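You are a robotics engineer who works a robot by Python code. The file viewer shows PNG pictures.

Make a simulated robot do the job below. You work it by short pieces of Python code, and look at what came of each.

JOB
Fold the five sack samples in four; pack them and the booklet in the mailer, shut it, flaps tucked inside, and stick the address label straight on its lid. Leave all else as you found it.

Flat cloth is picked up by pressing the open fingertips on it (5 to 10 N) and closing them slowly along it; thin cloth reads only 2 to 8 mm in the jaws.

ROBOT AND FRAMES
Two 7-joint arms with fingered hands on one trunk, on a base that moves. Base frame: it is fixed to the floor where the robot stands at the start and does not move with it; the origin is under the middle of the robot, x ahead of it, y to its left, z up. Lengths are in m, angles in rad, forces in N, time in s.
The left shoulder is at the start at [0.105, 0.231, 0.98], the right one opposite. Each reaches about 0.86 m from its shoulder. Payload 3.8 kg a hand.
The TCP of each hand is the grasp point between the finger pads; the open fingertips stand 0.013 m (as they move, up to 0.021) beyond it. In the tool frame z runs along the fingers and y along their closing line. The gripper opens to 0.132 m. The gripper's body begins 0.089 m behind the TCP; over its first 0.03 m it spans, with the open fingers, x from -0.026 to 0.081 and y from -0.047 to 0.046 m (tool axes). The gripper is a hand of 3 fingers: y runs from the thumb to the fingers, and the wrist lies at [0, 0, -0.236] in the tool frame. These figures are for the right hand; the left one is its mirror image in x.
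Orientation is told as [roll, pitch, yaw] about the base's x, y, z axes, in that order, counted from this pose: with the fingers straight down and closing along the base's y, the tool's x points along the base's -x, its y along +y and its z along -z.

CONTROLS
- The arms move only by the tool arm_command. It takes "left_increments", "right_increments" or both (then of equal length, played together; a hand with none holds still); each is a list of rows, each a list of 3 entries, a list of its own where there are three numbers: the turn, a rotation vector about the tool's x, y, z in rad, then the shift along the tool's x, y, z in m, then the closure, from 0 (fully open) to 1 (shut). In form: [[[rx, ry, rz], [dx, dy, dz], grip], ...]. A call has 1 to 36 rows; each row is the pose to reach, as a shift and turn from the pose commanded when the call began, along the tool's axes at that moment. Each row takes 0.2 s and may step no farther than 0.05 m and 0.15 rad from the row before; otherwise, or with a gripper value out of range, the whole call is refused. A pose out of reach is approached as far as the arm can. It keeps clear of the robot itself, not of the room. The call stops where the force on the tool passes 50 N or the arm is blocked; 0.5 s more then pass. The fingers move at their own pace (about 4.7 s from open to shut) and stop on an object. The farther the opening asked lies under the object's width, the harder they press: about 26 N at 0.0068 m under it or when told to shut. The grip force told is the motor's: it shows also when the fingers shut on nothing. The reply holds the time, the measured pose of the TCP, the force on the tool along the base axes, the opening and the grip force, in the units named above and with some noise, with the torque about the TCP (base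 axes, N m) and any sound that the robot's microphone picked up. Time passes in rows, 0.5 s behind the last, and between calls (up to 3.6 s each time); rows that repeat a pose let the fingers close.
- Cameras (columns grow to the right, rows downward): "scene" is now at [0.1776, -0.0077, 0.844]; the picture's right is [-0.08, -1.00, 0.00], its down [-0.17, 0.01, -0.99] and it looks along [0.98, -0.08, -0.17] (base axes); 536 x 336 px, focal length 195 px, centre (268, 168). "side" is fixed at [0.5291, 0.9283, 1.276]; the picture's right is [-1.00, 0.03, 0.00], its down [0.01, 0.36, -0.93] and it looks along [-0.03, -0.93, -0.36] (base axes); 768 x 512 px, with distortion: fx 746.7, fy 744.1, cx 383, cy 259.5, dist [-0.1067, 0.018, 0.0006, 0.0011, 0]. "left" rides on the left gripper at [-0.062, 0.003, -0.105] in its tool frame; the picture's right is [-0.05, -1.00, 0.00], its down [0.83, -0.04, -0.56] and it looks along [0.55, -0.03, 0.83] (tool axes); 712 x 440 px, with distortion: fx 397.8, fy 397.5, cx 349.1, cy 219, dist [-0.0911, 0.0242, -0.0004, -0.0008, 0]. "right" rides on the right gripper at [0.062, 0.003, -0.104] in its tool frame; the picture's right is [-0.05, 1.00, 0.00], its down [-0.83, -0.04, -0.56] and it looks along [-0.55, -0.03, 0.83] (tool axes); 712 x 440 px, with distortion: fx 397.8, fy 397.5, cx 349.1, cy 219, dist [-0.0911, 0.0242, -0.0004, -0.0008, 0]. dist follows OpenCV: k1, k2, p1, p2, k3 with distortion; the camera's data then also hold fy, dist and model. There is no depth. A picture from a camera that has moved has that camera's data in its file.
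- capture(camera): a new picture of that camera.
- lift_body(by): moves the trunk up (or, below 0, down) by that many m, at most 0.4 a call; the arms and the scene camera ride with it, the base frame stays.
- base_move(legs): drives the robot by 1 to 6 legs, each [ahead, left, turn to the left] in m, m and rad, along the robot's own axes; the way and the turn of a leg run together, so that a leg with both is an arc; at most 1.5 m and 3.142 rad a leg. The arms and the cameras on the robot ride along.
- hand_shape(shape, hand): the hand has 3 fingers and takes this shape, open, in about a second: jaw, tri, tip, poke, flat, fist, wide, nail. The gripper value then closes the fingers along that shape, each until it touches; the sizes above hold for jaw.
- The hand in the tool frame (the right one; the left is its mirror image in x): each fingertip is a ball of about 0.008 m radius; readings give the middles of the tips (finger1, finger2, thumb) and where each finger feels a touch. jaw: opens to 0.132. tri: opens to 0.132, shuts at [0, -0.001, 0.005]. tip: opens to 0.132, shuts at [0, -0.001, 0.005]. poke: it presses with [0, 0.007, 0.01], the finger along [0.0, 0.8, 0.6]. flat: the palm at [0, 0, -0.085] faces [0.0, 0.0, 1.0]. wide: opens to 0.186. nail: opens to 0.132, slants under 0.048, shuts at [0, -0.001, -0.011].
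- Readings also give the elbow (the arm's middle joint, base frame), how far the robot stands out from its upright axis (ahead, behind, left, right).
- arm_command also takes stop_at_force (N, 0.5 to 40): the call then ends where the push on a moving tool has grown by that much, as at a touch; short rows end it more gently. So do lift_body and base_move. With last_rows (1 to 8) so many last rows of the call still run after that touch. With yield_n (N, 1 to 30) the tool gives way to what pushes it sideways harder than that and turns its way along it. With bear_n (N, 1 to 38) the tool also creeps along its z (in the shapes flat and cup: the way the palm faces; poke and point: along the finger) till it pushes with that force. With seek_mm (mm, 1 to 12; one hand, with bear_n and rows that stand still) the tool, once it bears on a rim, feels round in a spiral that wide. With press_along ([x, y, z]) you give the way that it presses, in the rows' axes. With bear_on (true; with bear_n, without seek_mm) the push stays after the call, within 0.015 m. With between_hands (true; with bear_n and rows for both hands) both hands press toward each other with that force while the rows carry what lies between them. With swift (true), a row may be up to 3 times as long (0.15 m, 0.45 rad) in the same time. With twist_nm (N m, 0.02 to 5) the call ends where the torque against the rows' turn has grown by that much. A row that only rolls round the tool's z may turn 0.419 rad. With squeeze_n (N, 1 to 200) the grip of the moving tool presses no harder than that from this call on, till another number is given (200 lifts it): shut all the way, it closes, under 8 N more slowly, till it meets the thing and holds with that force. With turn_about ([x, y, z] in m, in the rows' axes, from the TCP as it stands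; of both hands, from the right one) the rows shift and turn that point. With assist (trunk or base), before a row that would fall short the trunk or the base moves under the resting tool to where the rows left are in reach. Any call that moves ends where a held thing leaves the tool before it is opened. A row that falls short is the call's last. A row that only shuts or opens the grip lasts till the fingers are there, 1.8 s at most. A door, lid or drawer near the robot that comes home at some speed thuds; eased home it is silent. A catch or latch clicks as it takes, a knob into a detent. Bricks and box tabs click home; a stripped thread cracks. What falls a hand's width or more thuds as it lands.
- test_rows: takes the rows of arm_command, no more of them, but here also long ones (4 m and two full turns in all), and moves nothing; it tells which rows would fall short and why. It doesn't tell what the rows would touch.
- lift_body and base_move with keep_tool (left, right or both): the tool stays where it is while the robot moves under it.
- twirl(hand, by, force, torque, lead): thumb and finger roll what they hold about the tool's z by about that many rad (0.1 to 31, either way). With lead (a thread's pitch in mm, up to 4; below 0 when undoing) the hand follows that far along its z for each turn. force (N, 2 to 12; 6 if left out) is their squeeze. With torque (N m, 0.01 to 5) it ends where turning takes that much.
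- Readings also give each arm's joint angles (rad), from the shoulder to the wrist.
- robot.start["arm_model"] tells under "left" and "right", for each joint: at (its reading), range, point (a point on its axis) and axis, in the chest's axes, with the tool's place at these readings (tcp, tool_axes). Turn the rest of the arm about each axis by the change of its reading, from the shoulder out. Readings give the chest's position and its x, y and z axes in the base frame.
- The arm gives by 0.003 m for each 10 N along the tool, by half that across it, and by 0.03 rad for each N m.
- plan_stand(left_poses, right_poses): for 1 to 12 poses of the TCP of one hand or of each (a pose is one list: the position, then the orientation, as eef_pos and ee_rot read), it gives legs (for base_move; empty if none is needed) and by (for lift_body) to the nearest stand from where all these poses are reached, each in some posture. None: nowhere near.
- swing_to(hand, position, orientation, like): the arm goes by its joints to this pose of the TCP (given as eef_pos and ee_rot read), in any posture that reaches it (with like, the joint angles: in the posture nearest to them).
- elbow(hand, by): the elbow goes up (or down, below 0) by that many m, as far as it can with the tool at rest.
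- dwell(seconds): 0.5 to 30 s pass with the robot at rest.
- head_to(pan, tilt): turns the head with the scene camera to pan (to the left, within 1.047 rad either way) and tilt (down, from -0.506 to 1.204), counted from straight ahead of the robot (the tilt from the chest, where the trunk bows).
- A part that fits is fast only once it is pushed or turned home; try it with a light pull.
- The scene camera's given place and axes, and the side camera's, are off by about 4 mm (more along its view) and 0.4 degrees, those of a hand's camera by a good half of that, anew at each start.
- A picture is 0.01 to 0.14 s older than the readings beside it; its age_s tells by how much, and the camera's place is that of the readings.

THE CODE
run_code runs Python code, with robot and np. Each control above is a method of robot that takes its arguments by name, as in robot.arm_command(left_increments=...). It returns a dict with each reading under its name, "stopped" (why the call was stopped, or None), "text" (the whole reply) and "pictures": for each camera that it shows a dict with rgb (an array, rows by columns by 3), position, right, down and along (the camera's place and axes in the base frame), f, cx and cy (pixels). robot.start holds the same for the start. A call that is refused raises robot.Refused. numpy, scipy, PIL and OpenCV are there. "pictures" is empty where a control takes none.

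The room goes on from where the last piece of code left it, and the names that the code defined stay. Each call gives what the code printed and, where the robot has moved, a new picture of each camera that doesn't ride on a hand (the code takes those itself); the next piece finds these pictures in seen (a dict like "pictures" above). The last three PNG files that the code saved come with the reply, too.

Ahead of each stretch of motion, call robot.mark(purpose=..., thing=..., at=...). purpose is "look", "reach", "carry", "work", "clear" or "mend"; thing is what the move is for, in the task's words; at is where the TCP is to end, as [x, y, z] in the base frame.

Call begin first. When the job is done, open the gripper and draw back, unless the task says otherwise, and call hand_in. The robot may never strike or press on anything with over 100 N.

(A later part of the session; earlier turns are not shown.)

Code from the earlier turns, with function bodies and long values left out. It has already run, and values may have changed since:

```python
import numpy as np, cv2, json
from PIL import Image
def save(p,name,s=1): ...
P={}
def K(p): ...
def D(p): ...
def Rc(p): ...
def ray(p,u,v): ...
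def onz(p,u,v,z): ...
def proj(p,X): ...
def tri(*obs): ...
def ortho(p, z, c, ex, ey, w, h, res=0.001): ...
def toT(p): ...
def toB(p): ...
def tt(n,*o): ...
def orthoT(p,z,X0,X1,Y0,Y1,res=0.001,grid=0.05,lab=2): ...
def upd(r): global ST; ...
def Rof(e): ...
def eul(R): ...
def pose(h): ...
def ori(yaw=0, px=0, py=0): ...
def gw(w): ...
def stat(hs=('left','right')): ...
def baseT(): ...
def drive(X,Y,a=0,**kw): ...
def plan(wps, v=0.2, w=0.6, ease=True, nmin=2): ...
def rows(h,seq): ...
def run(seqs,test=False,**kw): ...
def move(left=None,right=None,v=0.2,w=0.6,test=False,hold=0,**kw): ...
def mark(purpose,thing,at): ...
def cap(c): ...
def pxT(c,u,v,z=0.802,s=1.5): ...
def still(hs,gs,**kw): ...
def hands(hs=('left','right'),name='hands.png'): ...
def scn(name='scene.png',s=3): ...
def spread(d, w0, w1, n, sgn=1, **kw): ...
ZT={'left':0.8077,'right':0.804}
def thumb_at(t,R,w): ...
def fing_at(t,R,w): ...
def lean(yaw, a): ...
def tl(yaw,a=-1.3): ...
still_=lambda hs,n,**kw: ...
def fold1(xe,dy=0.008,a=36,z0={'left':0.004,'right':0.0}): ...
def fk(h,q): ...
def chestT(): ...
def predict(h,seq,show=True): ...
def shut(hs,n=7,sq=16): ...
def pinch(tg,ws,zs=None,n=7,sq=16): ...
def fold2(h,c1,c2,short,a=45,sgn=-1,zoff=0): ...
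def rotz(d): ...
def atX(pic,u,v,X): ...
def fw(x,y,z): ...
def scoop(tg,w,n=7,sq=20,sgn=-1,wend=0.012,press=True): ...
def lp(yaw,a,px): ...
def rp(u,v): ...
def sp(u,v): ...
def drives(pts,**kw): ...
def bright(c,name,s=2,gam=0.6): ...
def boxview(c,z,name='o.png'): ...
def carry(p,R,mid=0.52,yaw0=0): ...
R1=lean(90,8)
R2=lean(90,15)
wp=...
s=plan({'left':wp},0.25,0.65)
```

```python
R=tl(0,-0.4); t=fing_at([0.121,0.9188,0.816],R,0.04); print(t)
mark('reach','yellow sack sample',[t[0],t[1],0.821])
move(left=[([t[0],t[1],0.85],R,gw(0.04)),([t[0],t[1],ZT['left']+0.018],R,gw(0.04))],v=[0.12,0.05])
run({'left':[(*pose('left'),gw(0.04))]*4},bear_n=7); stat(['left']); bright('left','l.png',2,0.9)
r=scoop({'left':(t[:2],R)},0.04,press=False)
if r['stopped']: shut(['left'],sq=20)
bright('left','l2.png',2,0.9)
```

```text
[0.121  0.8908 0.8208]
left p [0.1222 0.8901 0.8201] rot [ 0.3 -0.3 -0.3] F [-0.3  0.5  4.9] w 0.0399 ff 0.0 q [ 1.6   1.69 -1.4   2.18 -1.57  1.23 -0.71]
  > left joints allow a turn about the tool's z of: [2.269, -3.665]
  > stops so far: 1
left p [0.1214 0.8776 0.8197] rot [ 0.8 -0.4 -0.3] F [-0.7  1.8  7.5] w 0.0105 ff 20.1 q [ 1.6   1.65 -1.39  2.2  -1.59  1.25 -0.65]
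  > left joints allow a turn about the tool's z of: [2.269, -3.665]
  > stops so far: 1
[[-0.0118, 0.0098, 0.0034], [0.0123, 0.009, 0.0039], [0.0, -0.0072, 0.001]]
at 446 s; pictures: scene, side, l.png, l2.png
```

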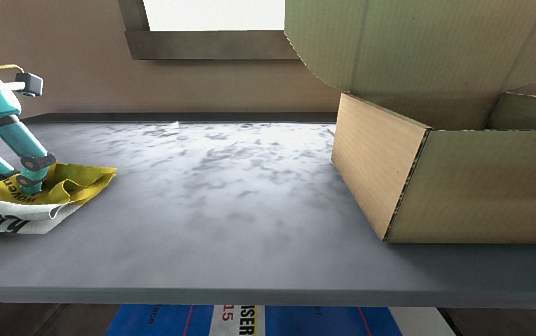

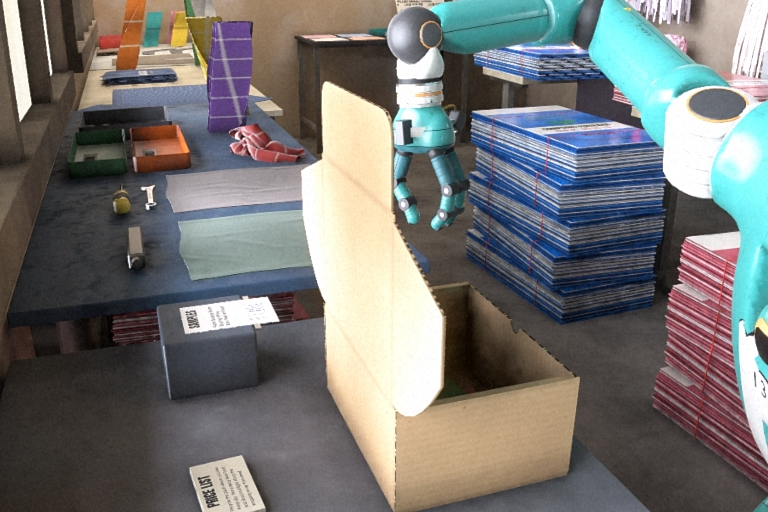

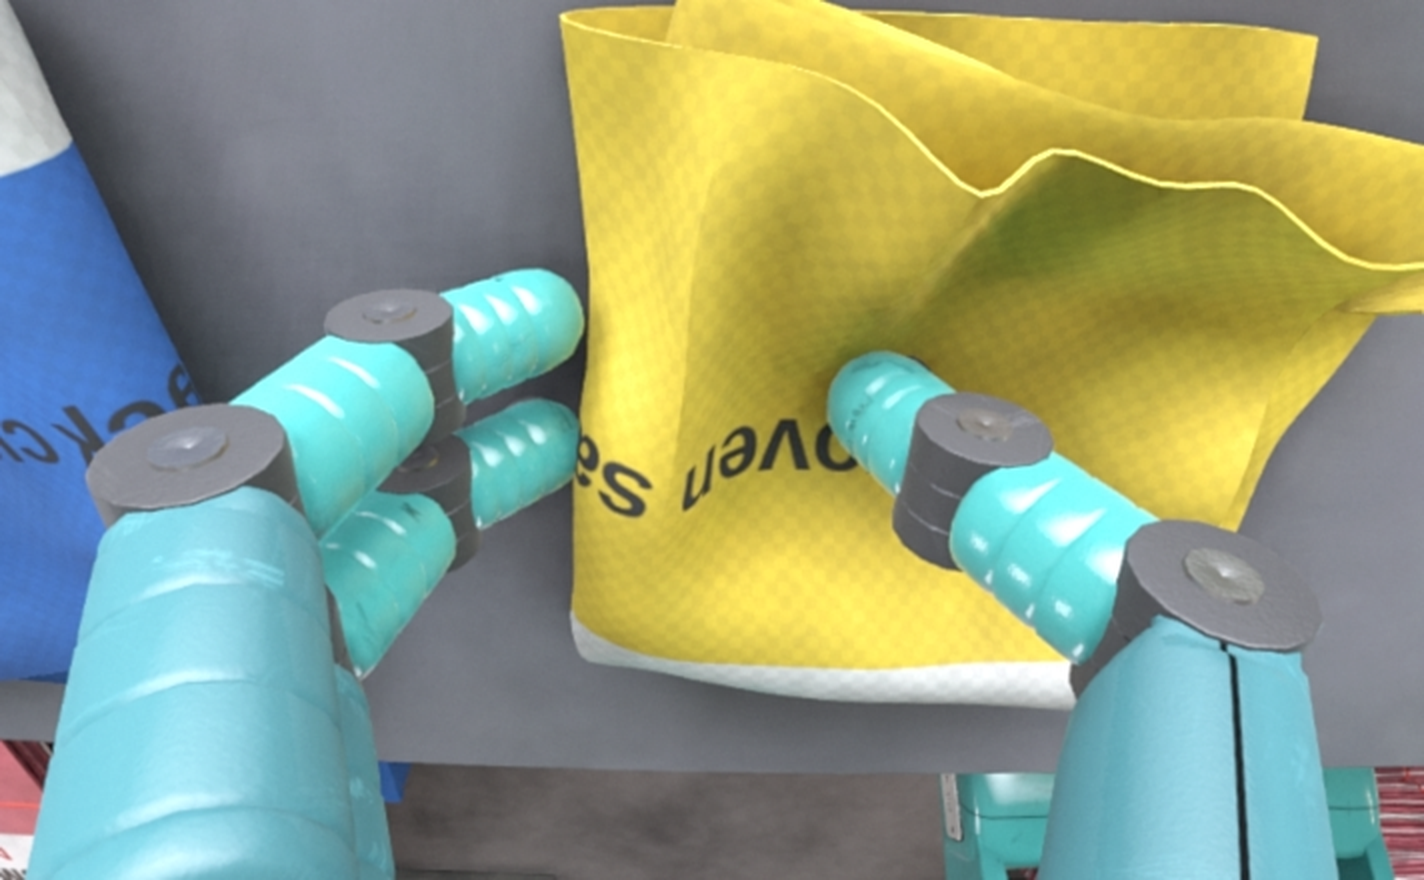

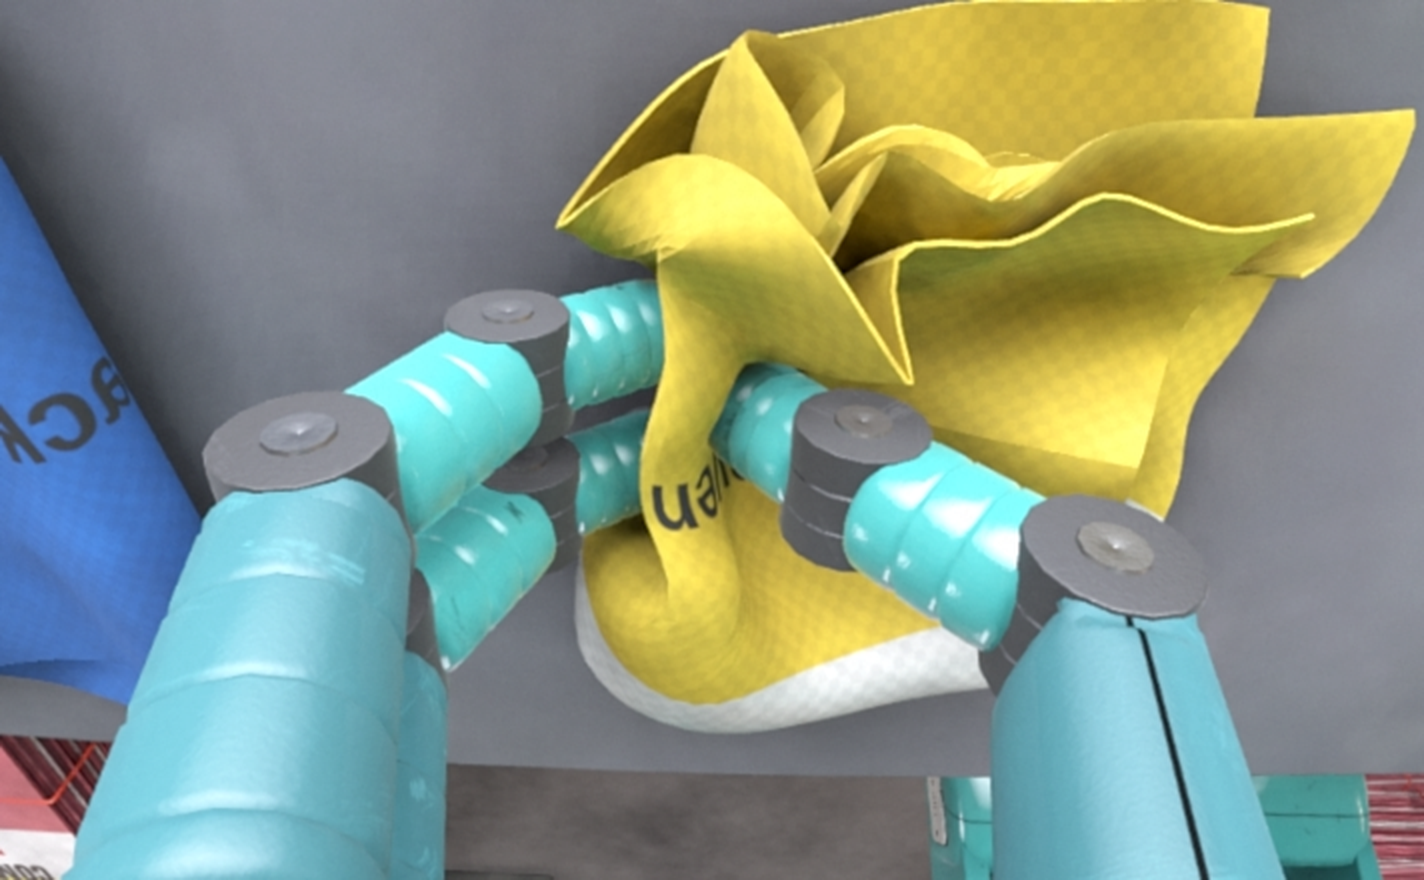

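```python
mark('carry','yellow sack sample',[0.135,0.335,1.05])
p,R=pose('left')
wp=[(p+[0,-0.003,0.025],R,1),(p+[0,-0.03,0.11],R,1),([0.10,0.68,1.03],lean(20,8),1),([0.105,0.51,1.062],lean(55,10),1),([0.135,0.335,1.05],lean(90,10),1)]
s=plan({'left':wp},[0.08,0.15,0.2,0.2,0.15],0.6); o=predict('left',s['left'],False); print(max(x[3] for x in o),len(o)); run(s); stat(['left'])
bright('left','l.png',2,0.7); save(cap('side'),'side.png',2); scn()
```

```text
7.088234219518819e-05 22
left p [0.1375 0.3351 1.0487] rot [-9.4  0.  90.3] F [ 0.7  0.4 -0.8] w 0.0078 ff 20.6 q [ 2.56  0.13 -1.42  1.07 -1.2   1.58  1.48]
  > left joints allow a turn about the tool's z of: [4.538, -1.571]
  > stops so far: 1
at 451 s; pictures: scene, side, l.png, side.png, scene.png
```

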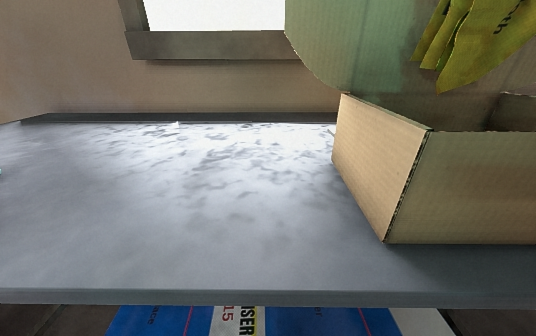

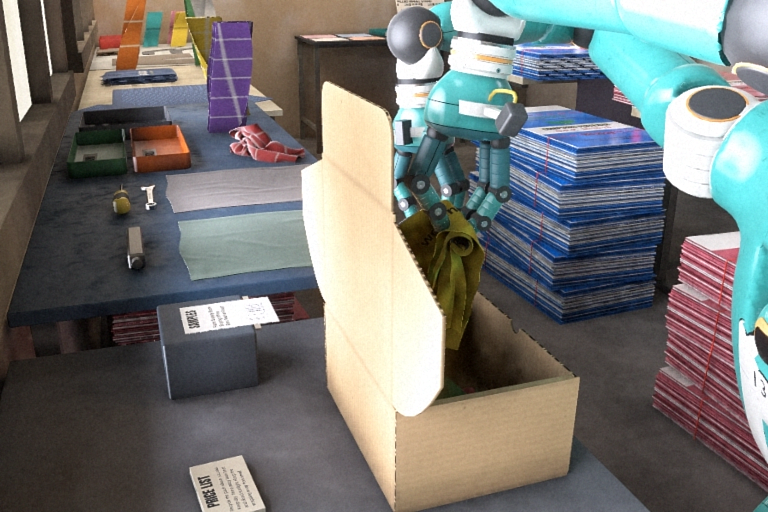

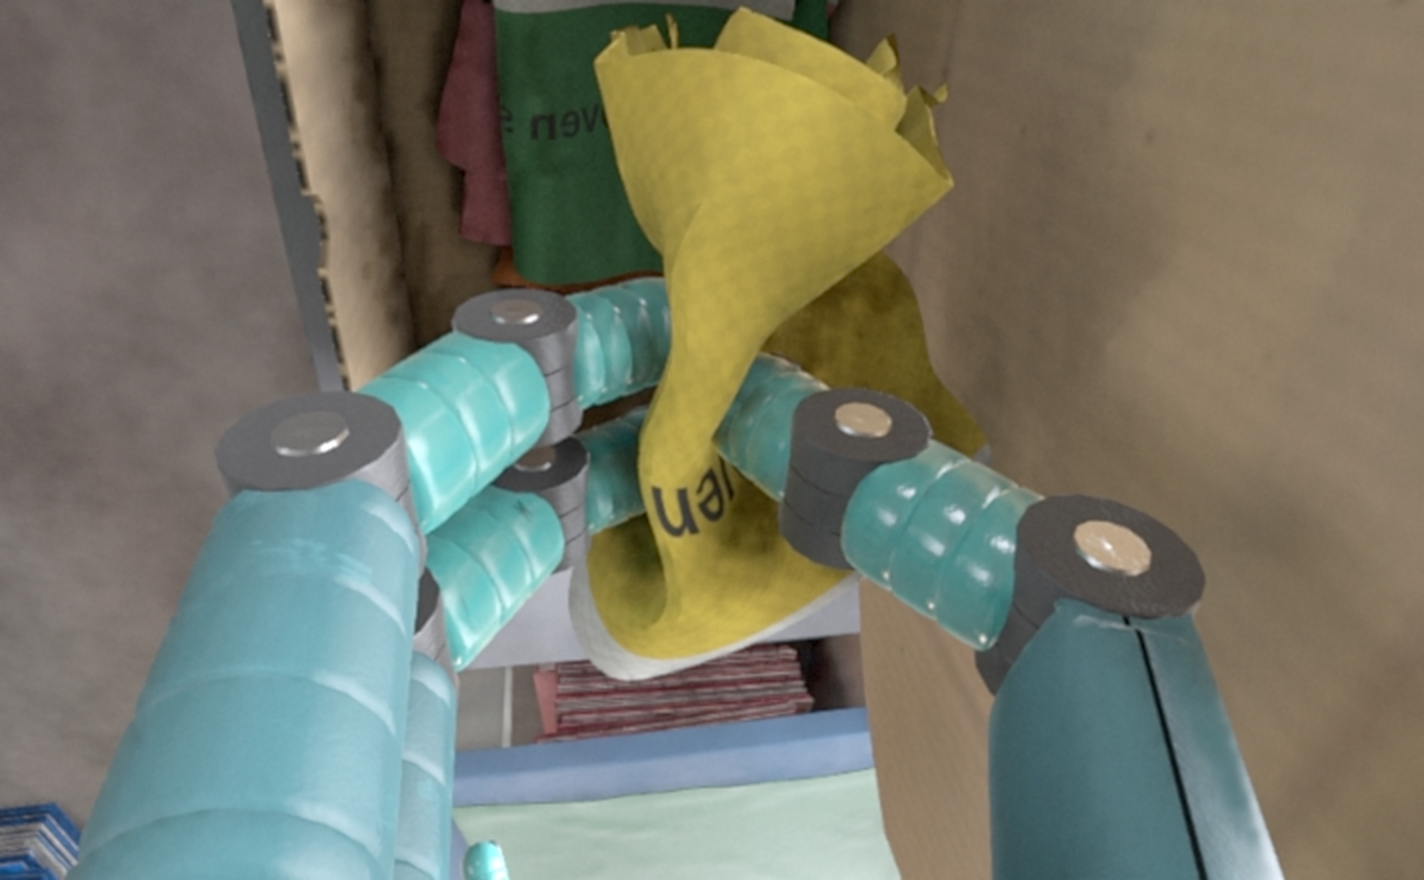

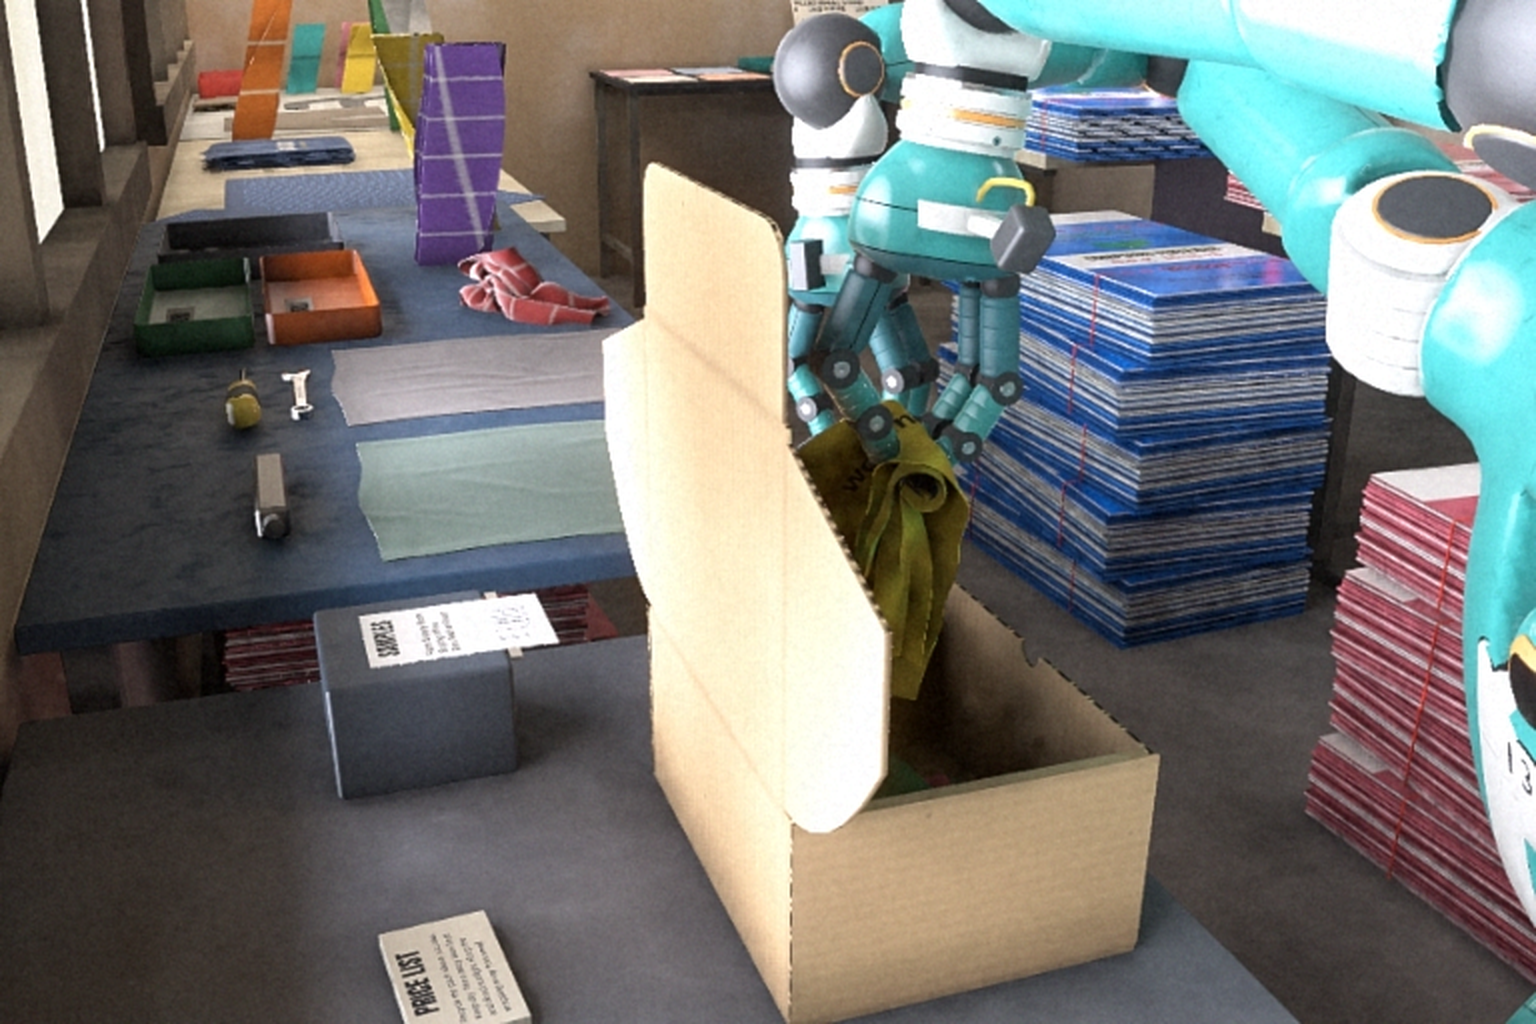

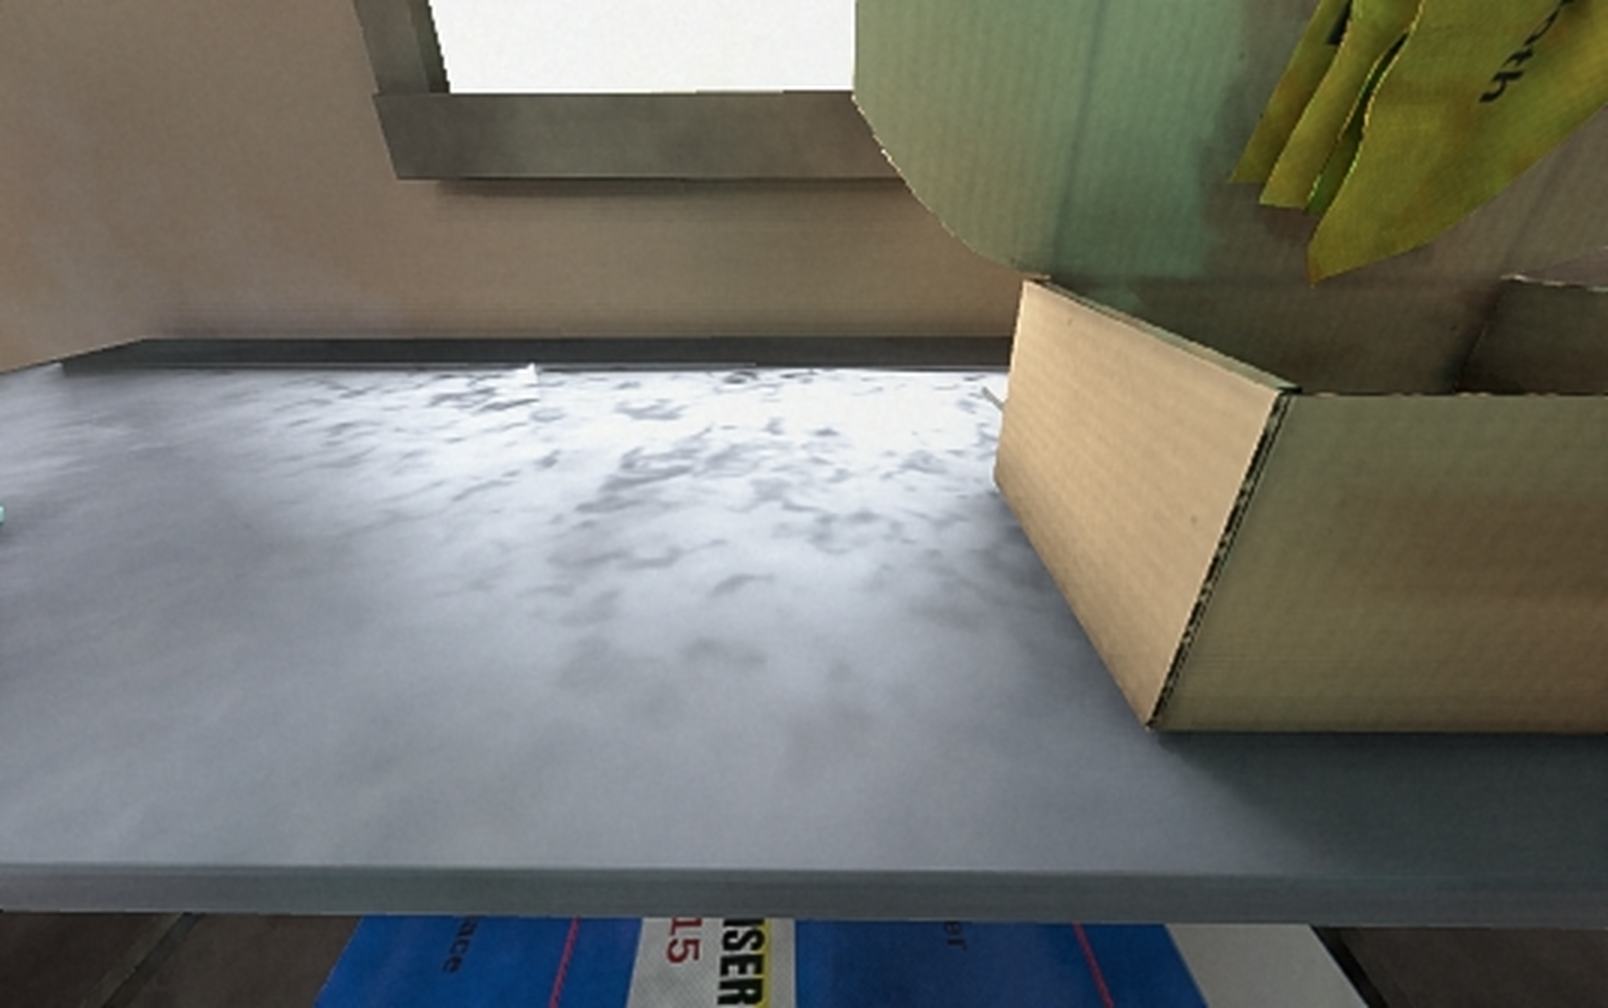

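```python
tt('low',(P['side'],915/2,697/2),(P['scene'],1312/3,283/3))
tt('low2',(P['left'],742/2,8/2),(P['scene'],1312/3,283/3))
tt('low3',(P['left'],742/2,8/2),(P['side'],915/2,697/2))
tt('c2',(P['left'],890/2,36/2),(P['scene'],1262/3,203/3))
tt('c3',(P['left'],945/2,88/2),(P['scene'],1232/3,180/3))
print(atX(P['left'],988/2,455/2,0.22),atX(P['left'],988/2,455/2,0.235))
bright('right','r.png',2,0.7)
```

```text
low [0.144  0.368  0.9259] [0.0, 0.0]
low2 [0.1597 0.3703 0.9257] [0.0116, 0.0116]
low3 [0.1585 0.3838 0.9386] [0.0066, 0.0066]
c2 [0.1938 0.3712 0.9521] [0.0075, 0.0075]
c3 [0.2116 0.3669 0.9596] [0.0002, 0.0002]
[0.22   0.2902 1.0066] [0.235  0.2747 0.9856]
at 451 s; pictures: r.png
```

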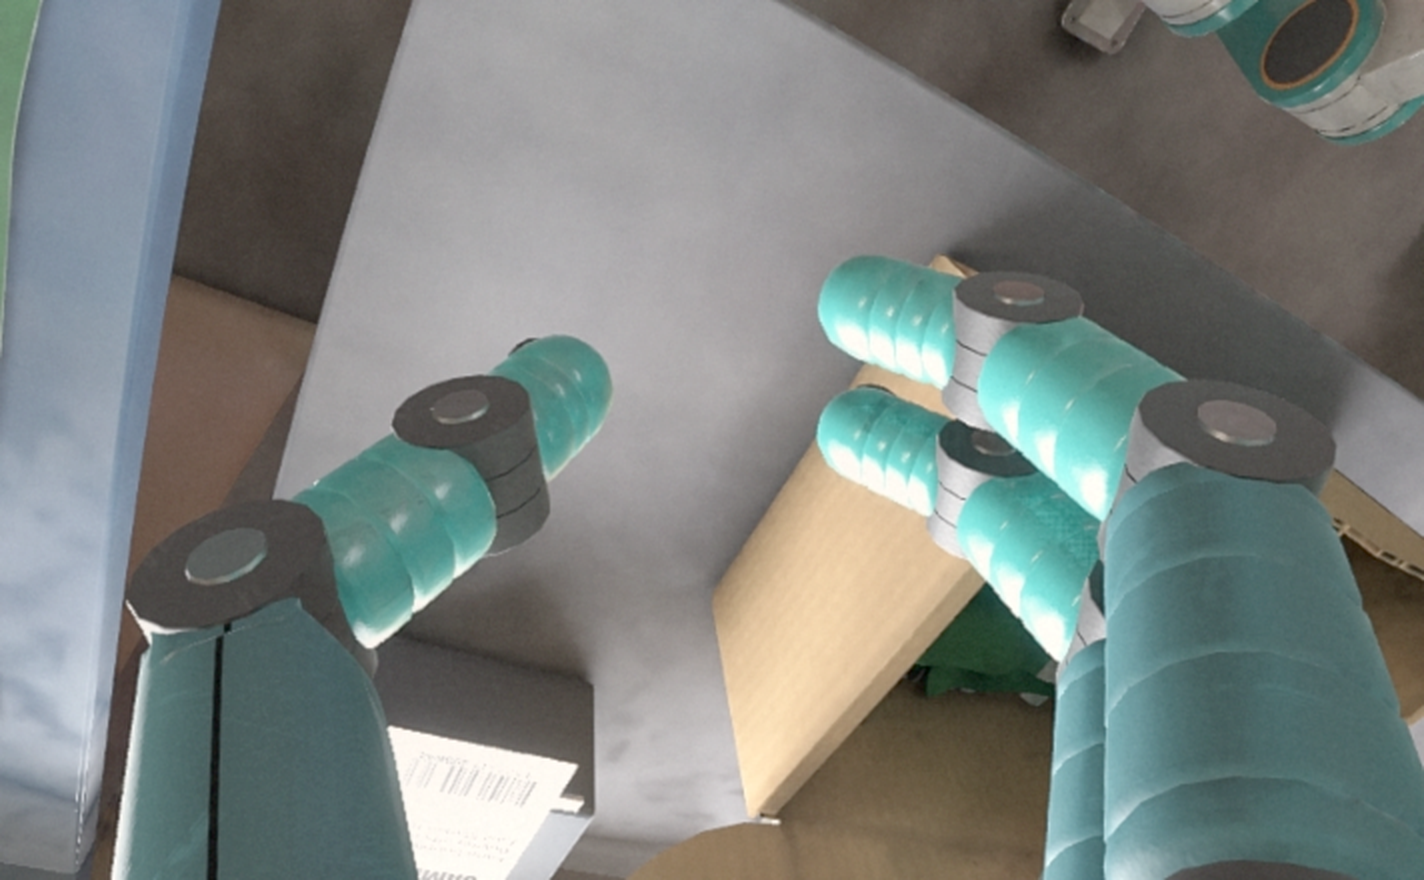

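```python
mark('carry','yellow sack sample',[0.12,0.325,0.868])
move(left=[([0.146,0.328,0.995],lean(90,12),1),([0.154,0.325,0.956],lean(90,14),1),([0.138,0.325,0.922],lean(90,14),1),([0.126,0.325,0.888],lean(90,9),1)],v=0.09)
stat(['left']); bright('left','l.png',2,0.6); save(cap('side'),'side.png',2)
```

```text
left p [0.1281 0.3247 0.888 ] rot [-9.6  0.1 89.9] F [ 0.8  0.1 -0.8] w 0.0078 ff 20.2 q [ 2.37  0.04 -1.6   1.23 -1.35  1.31  1.63]
  > left joints allow a turn about the tool's z of: [4.538, -1.396]
  > stops so far: 1
at 454 s; pictures: scene, side, l.png, side.png
```

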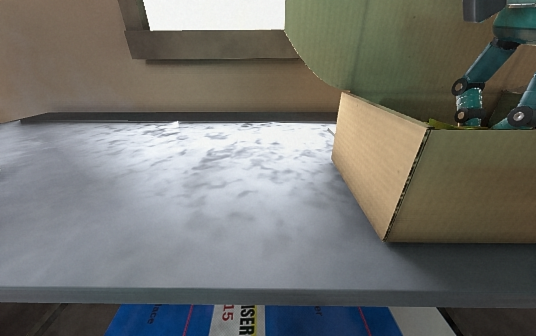

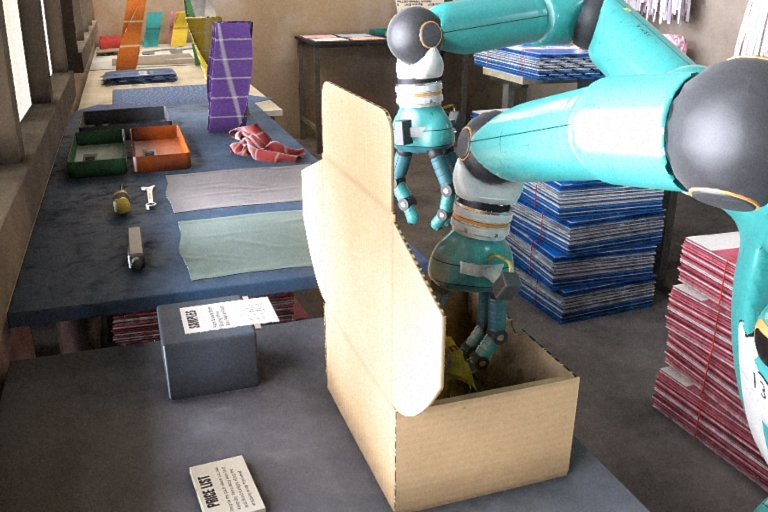

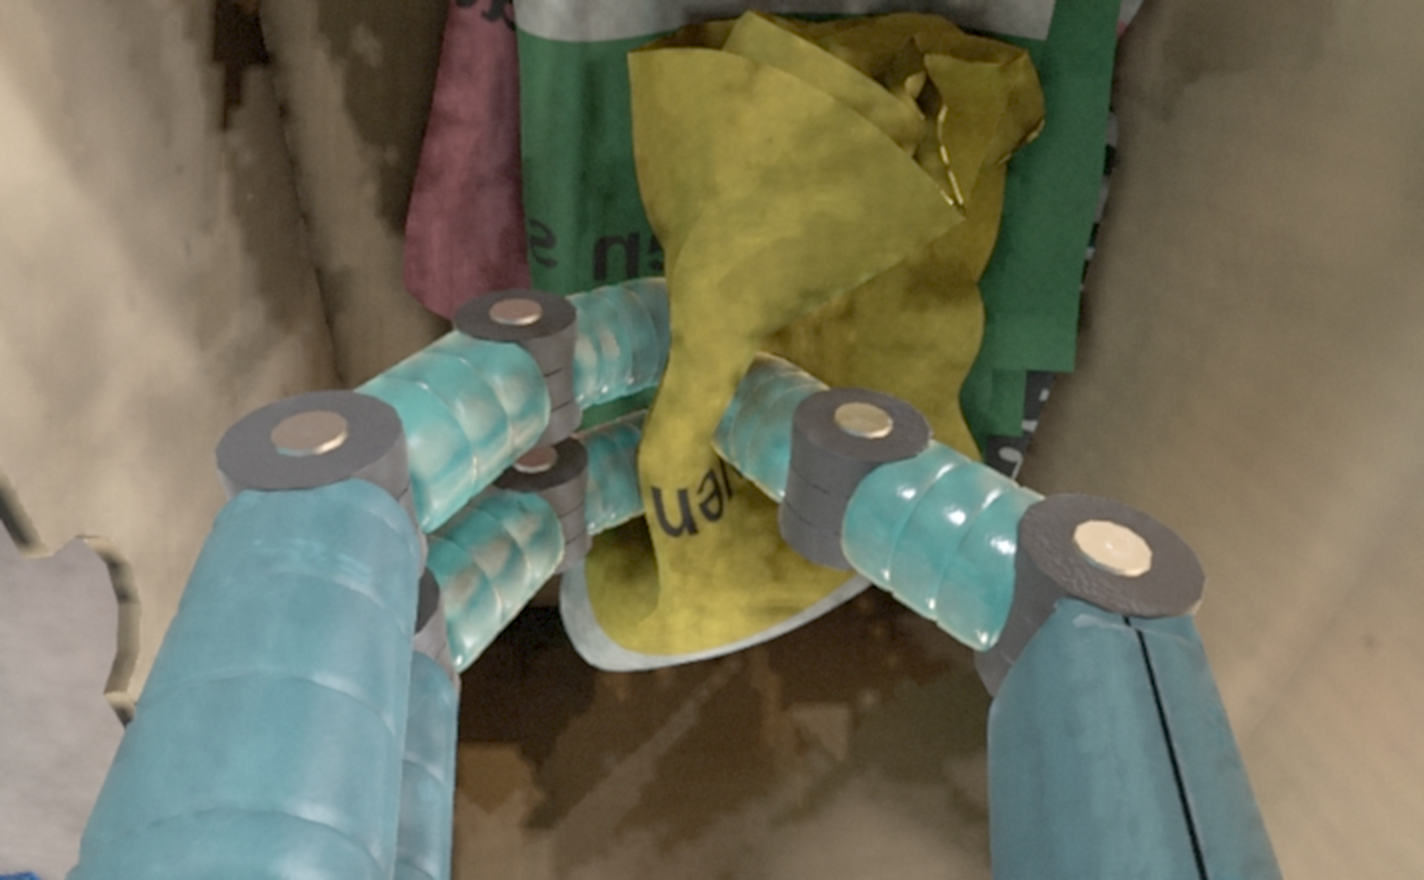

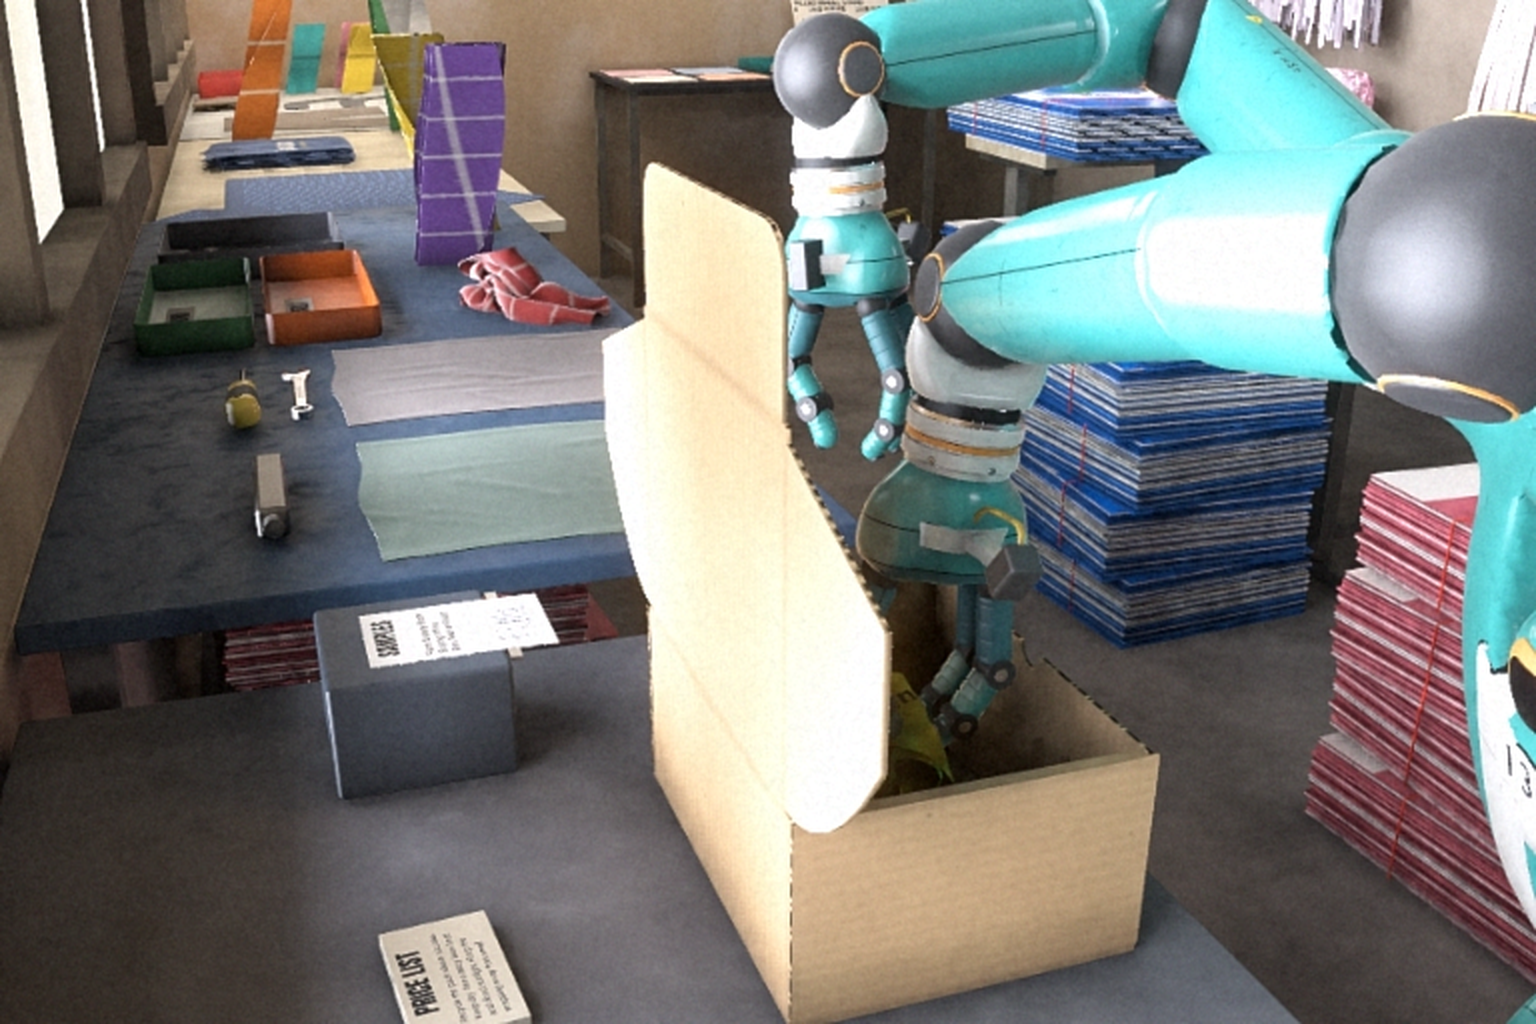

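```python
im=cap('left')['rgb'].astype(float)
for i in range(5): im+=cap('left')['rgb']
im=(255*((im/6)/255.)**0.55).astype(np.uint8)
Image.fromarray(im[0:260,290:600]).resize((1550,1300),Image.LANCZOS).save('z.png'); boxview('left',0.835)
```

```text
at 454 s; pictures: z.png, o.png
```

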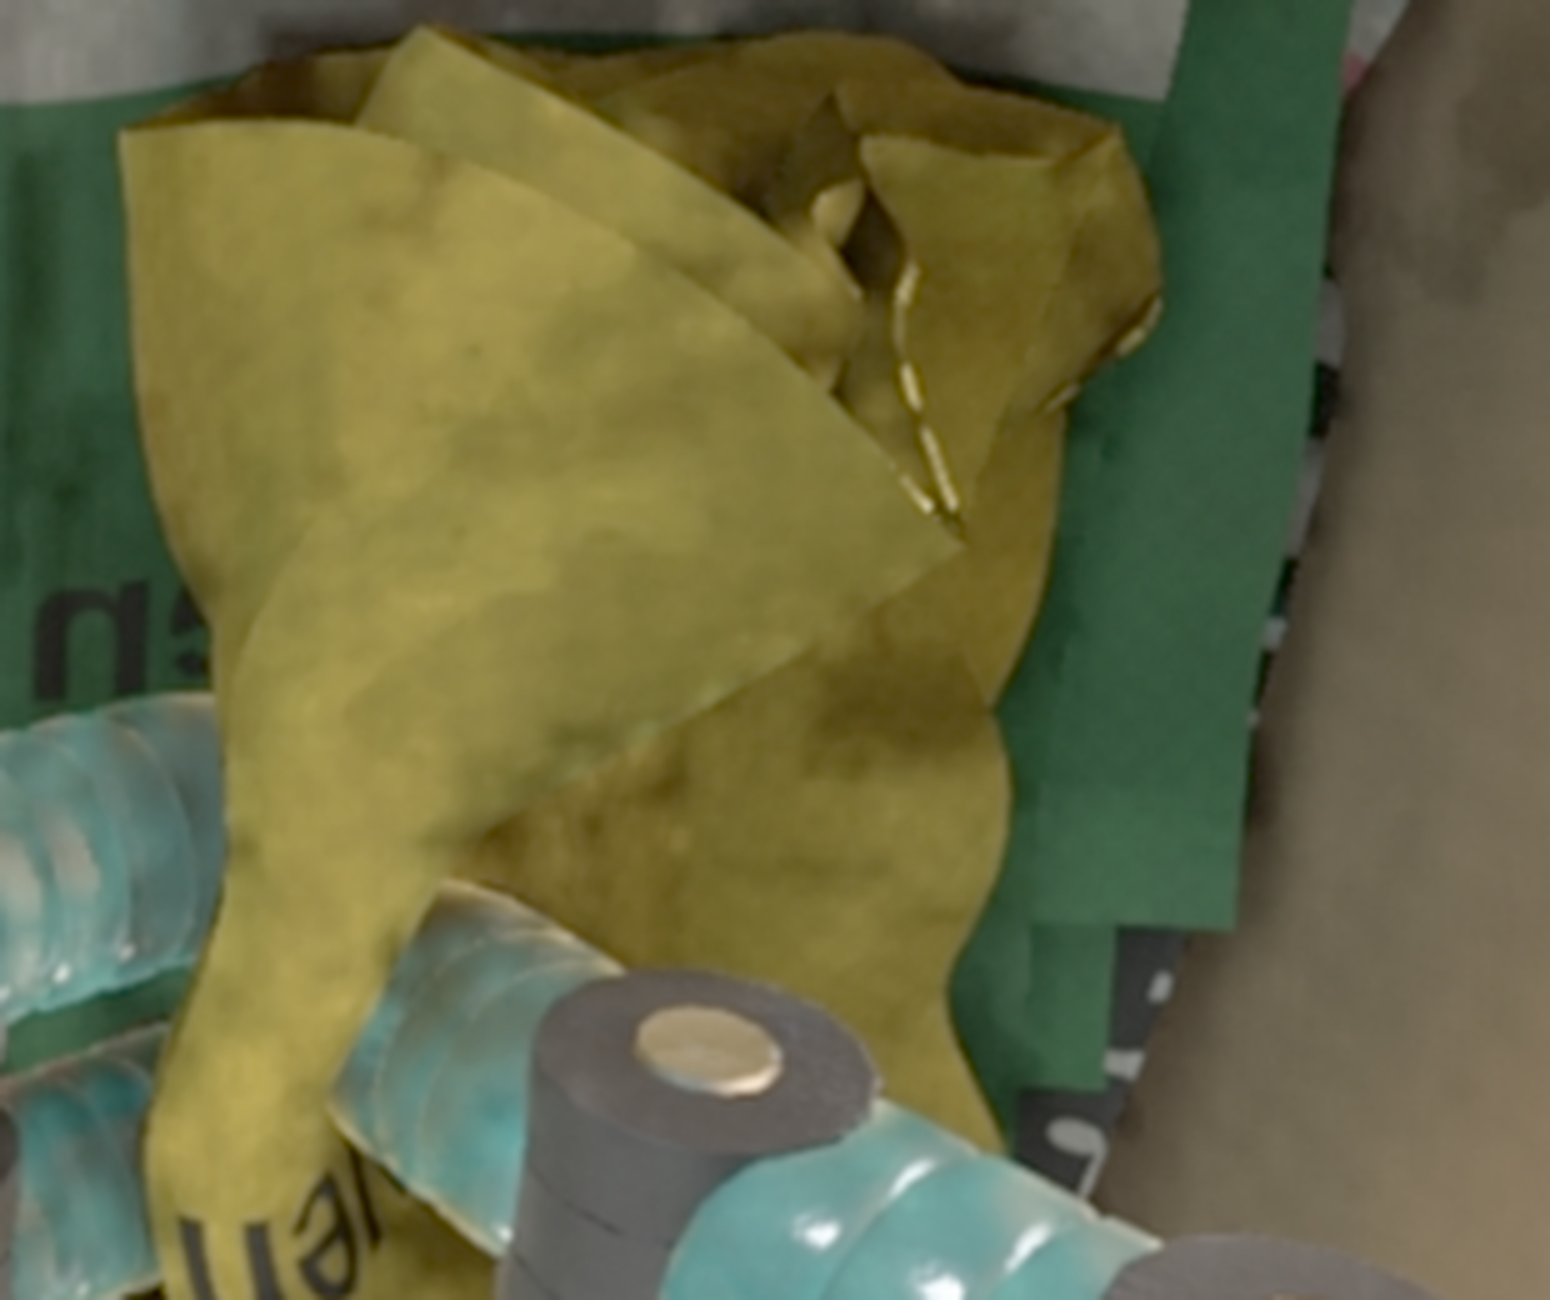

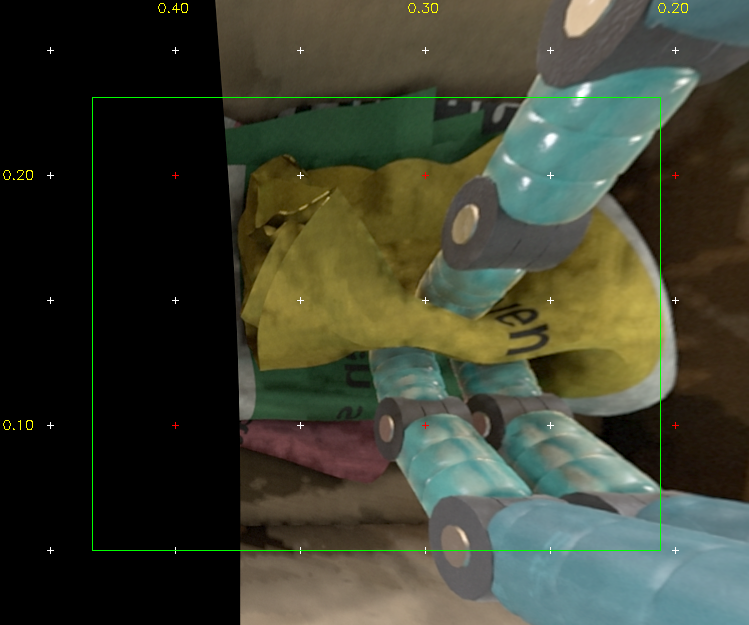

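```python
mark('mend','yellow sack sample',[0.178,0.358,0.985])
move(left=[([0.132,0.332,0.94],lean(90,12),1),([0.15,0.345,0.995],lean(90,16),1),([0.178,0.358,0.985],lean(90,20),1)],v=0.1)
stat(['left']); bright('left','l.png',2,0.6); save(cap('side'),'side.png',2); scn()
```

```text
left p [0.1781 0.3584 0.9845] rot [-19.6   0.   90.1] F [ 0.9  0.7 -1. ] w 0.0078 ff 20.3 q [ 2.51  0.21 -1.57  1.31 -1.39  1.38  1.61]
  > left joints allow a turn about the tool's z of: [4.538, -1.396]
  > stops so far: 1
at 456 s; pictures: scene, side, l.png, side.png, scene.png
```

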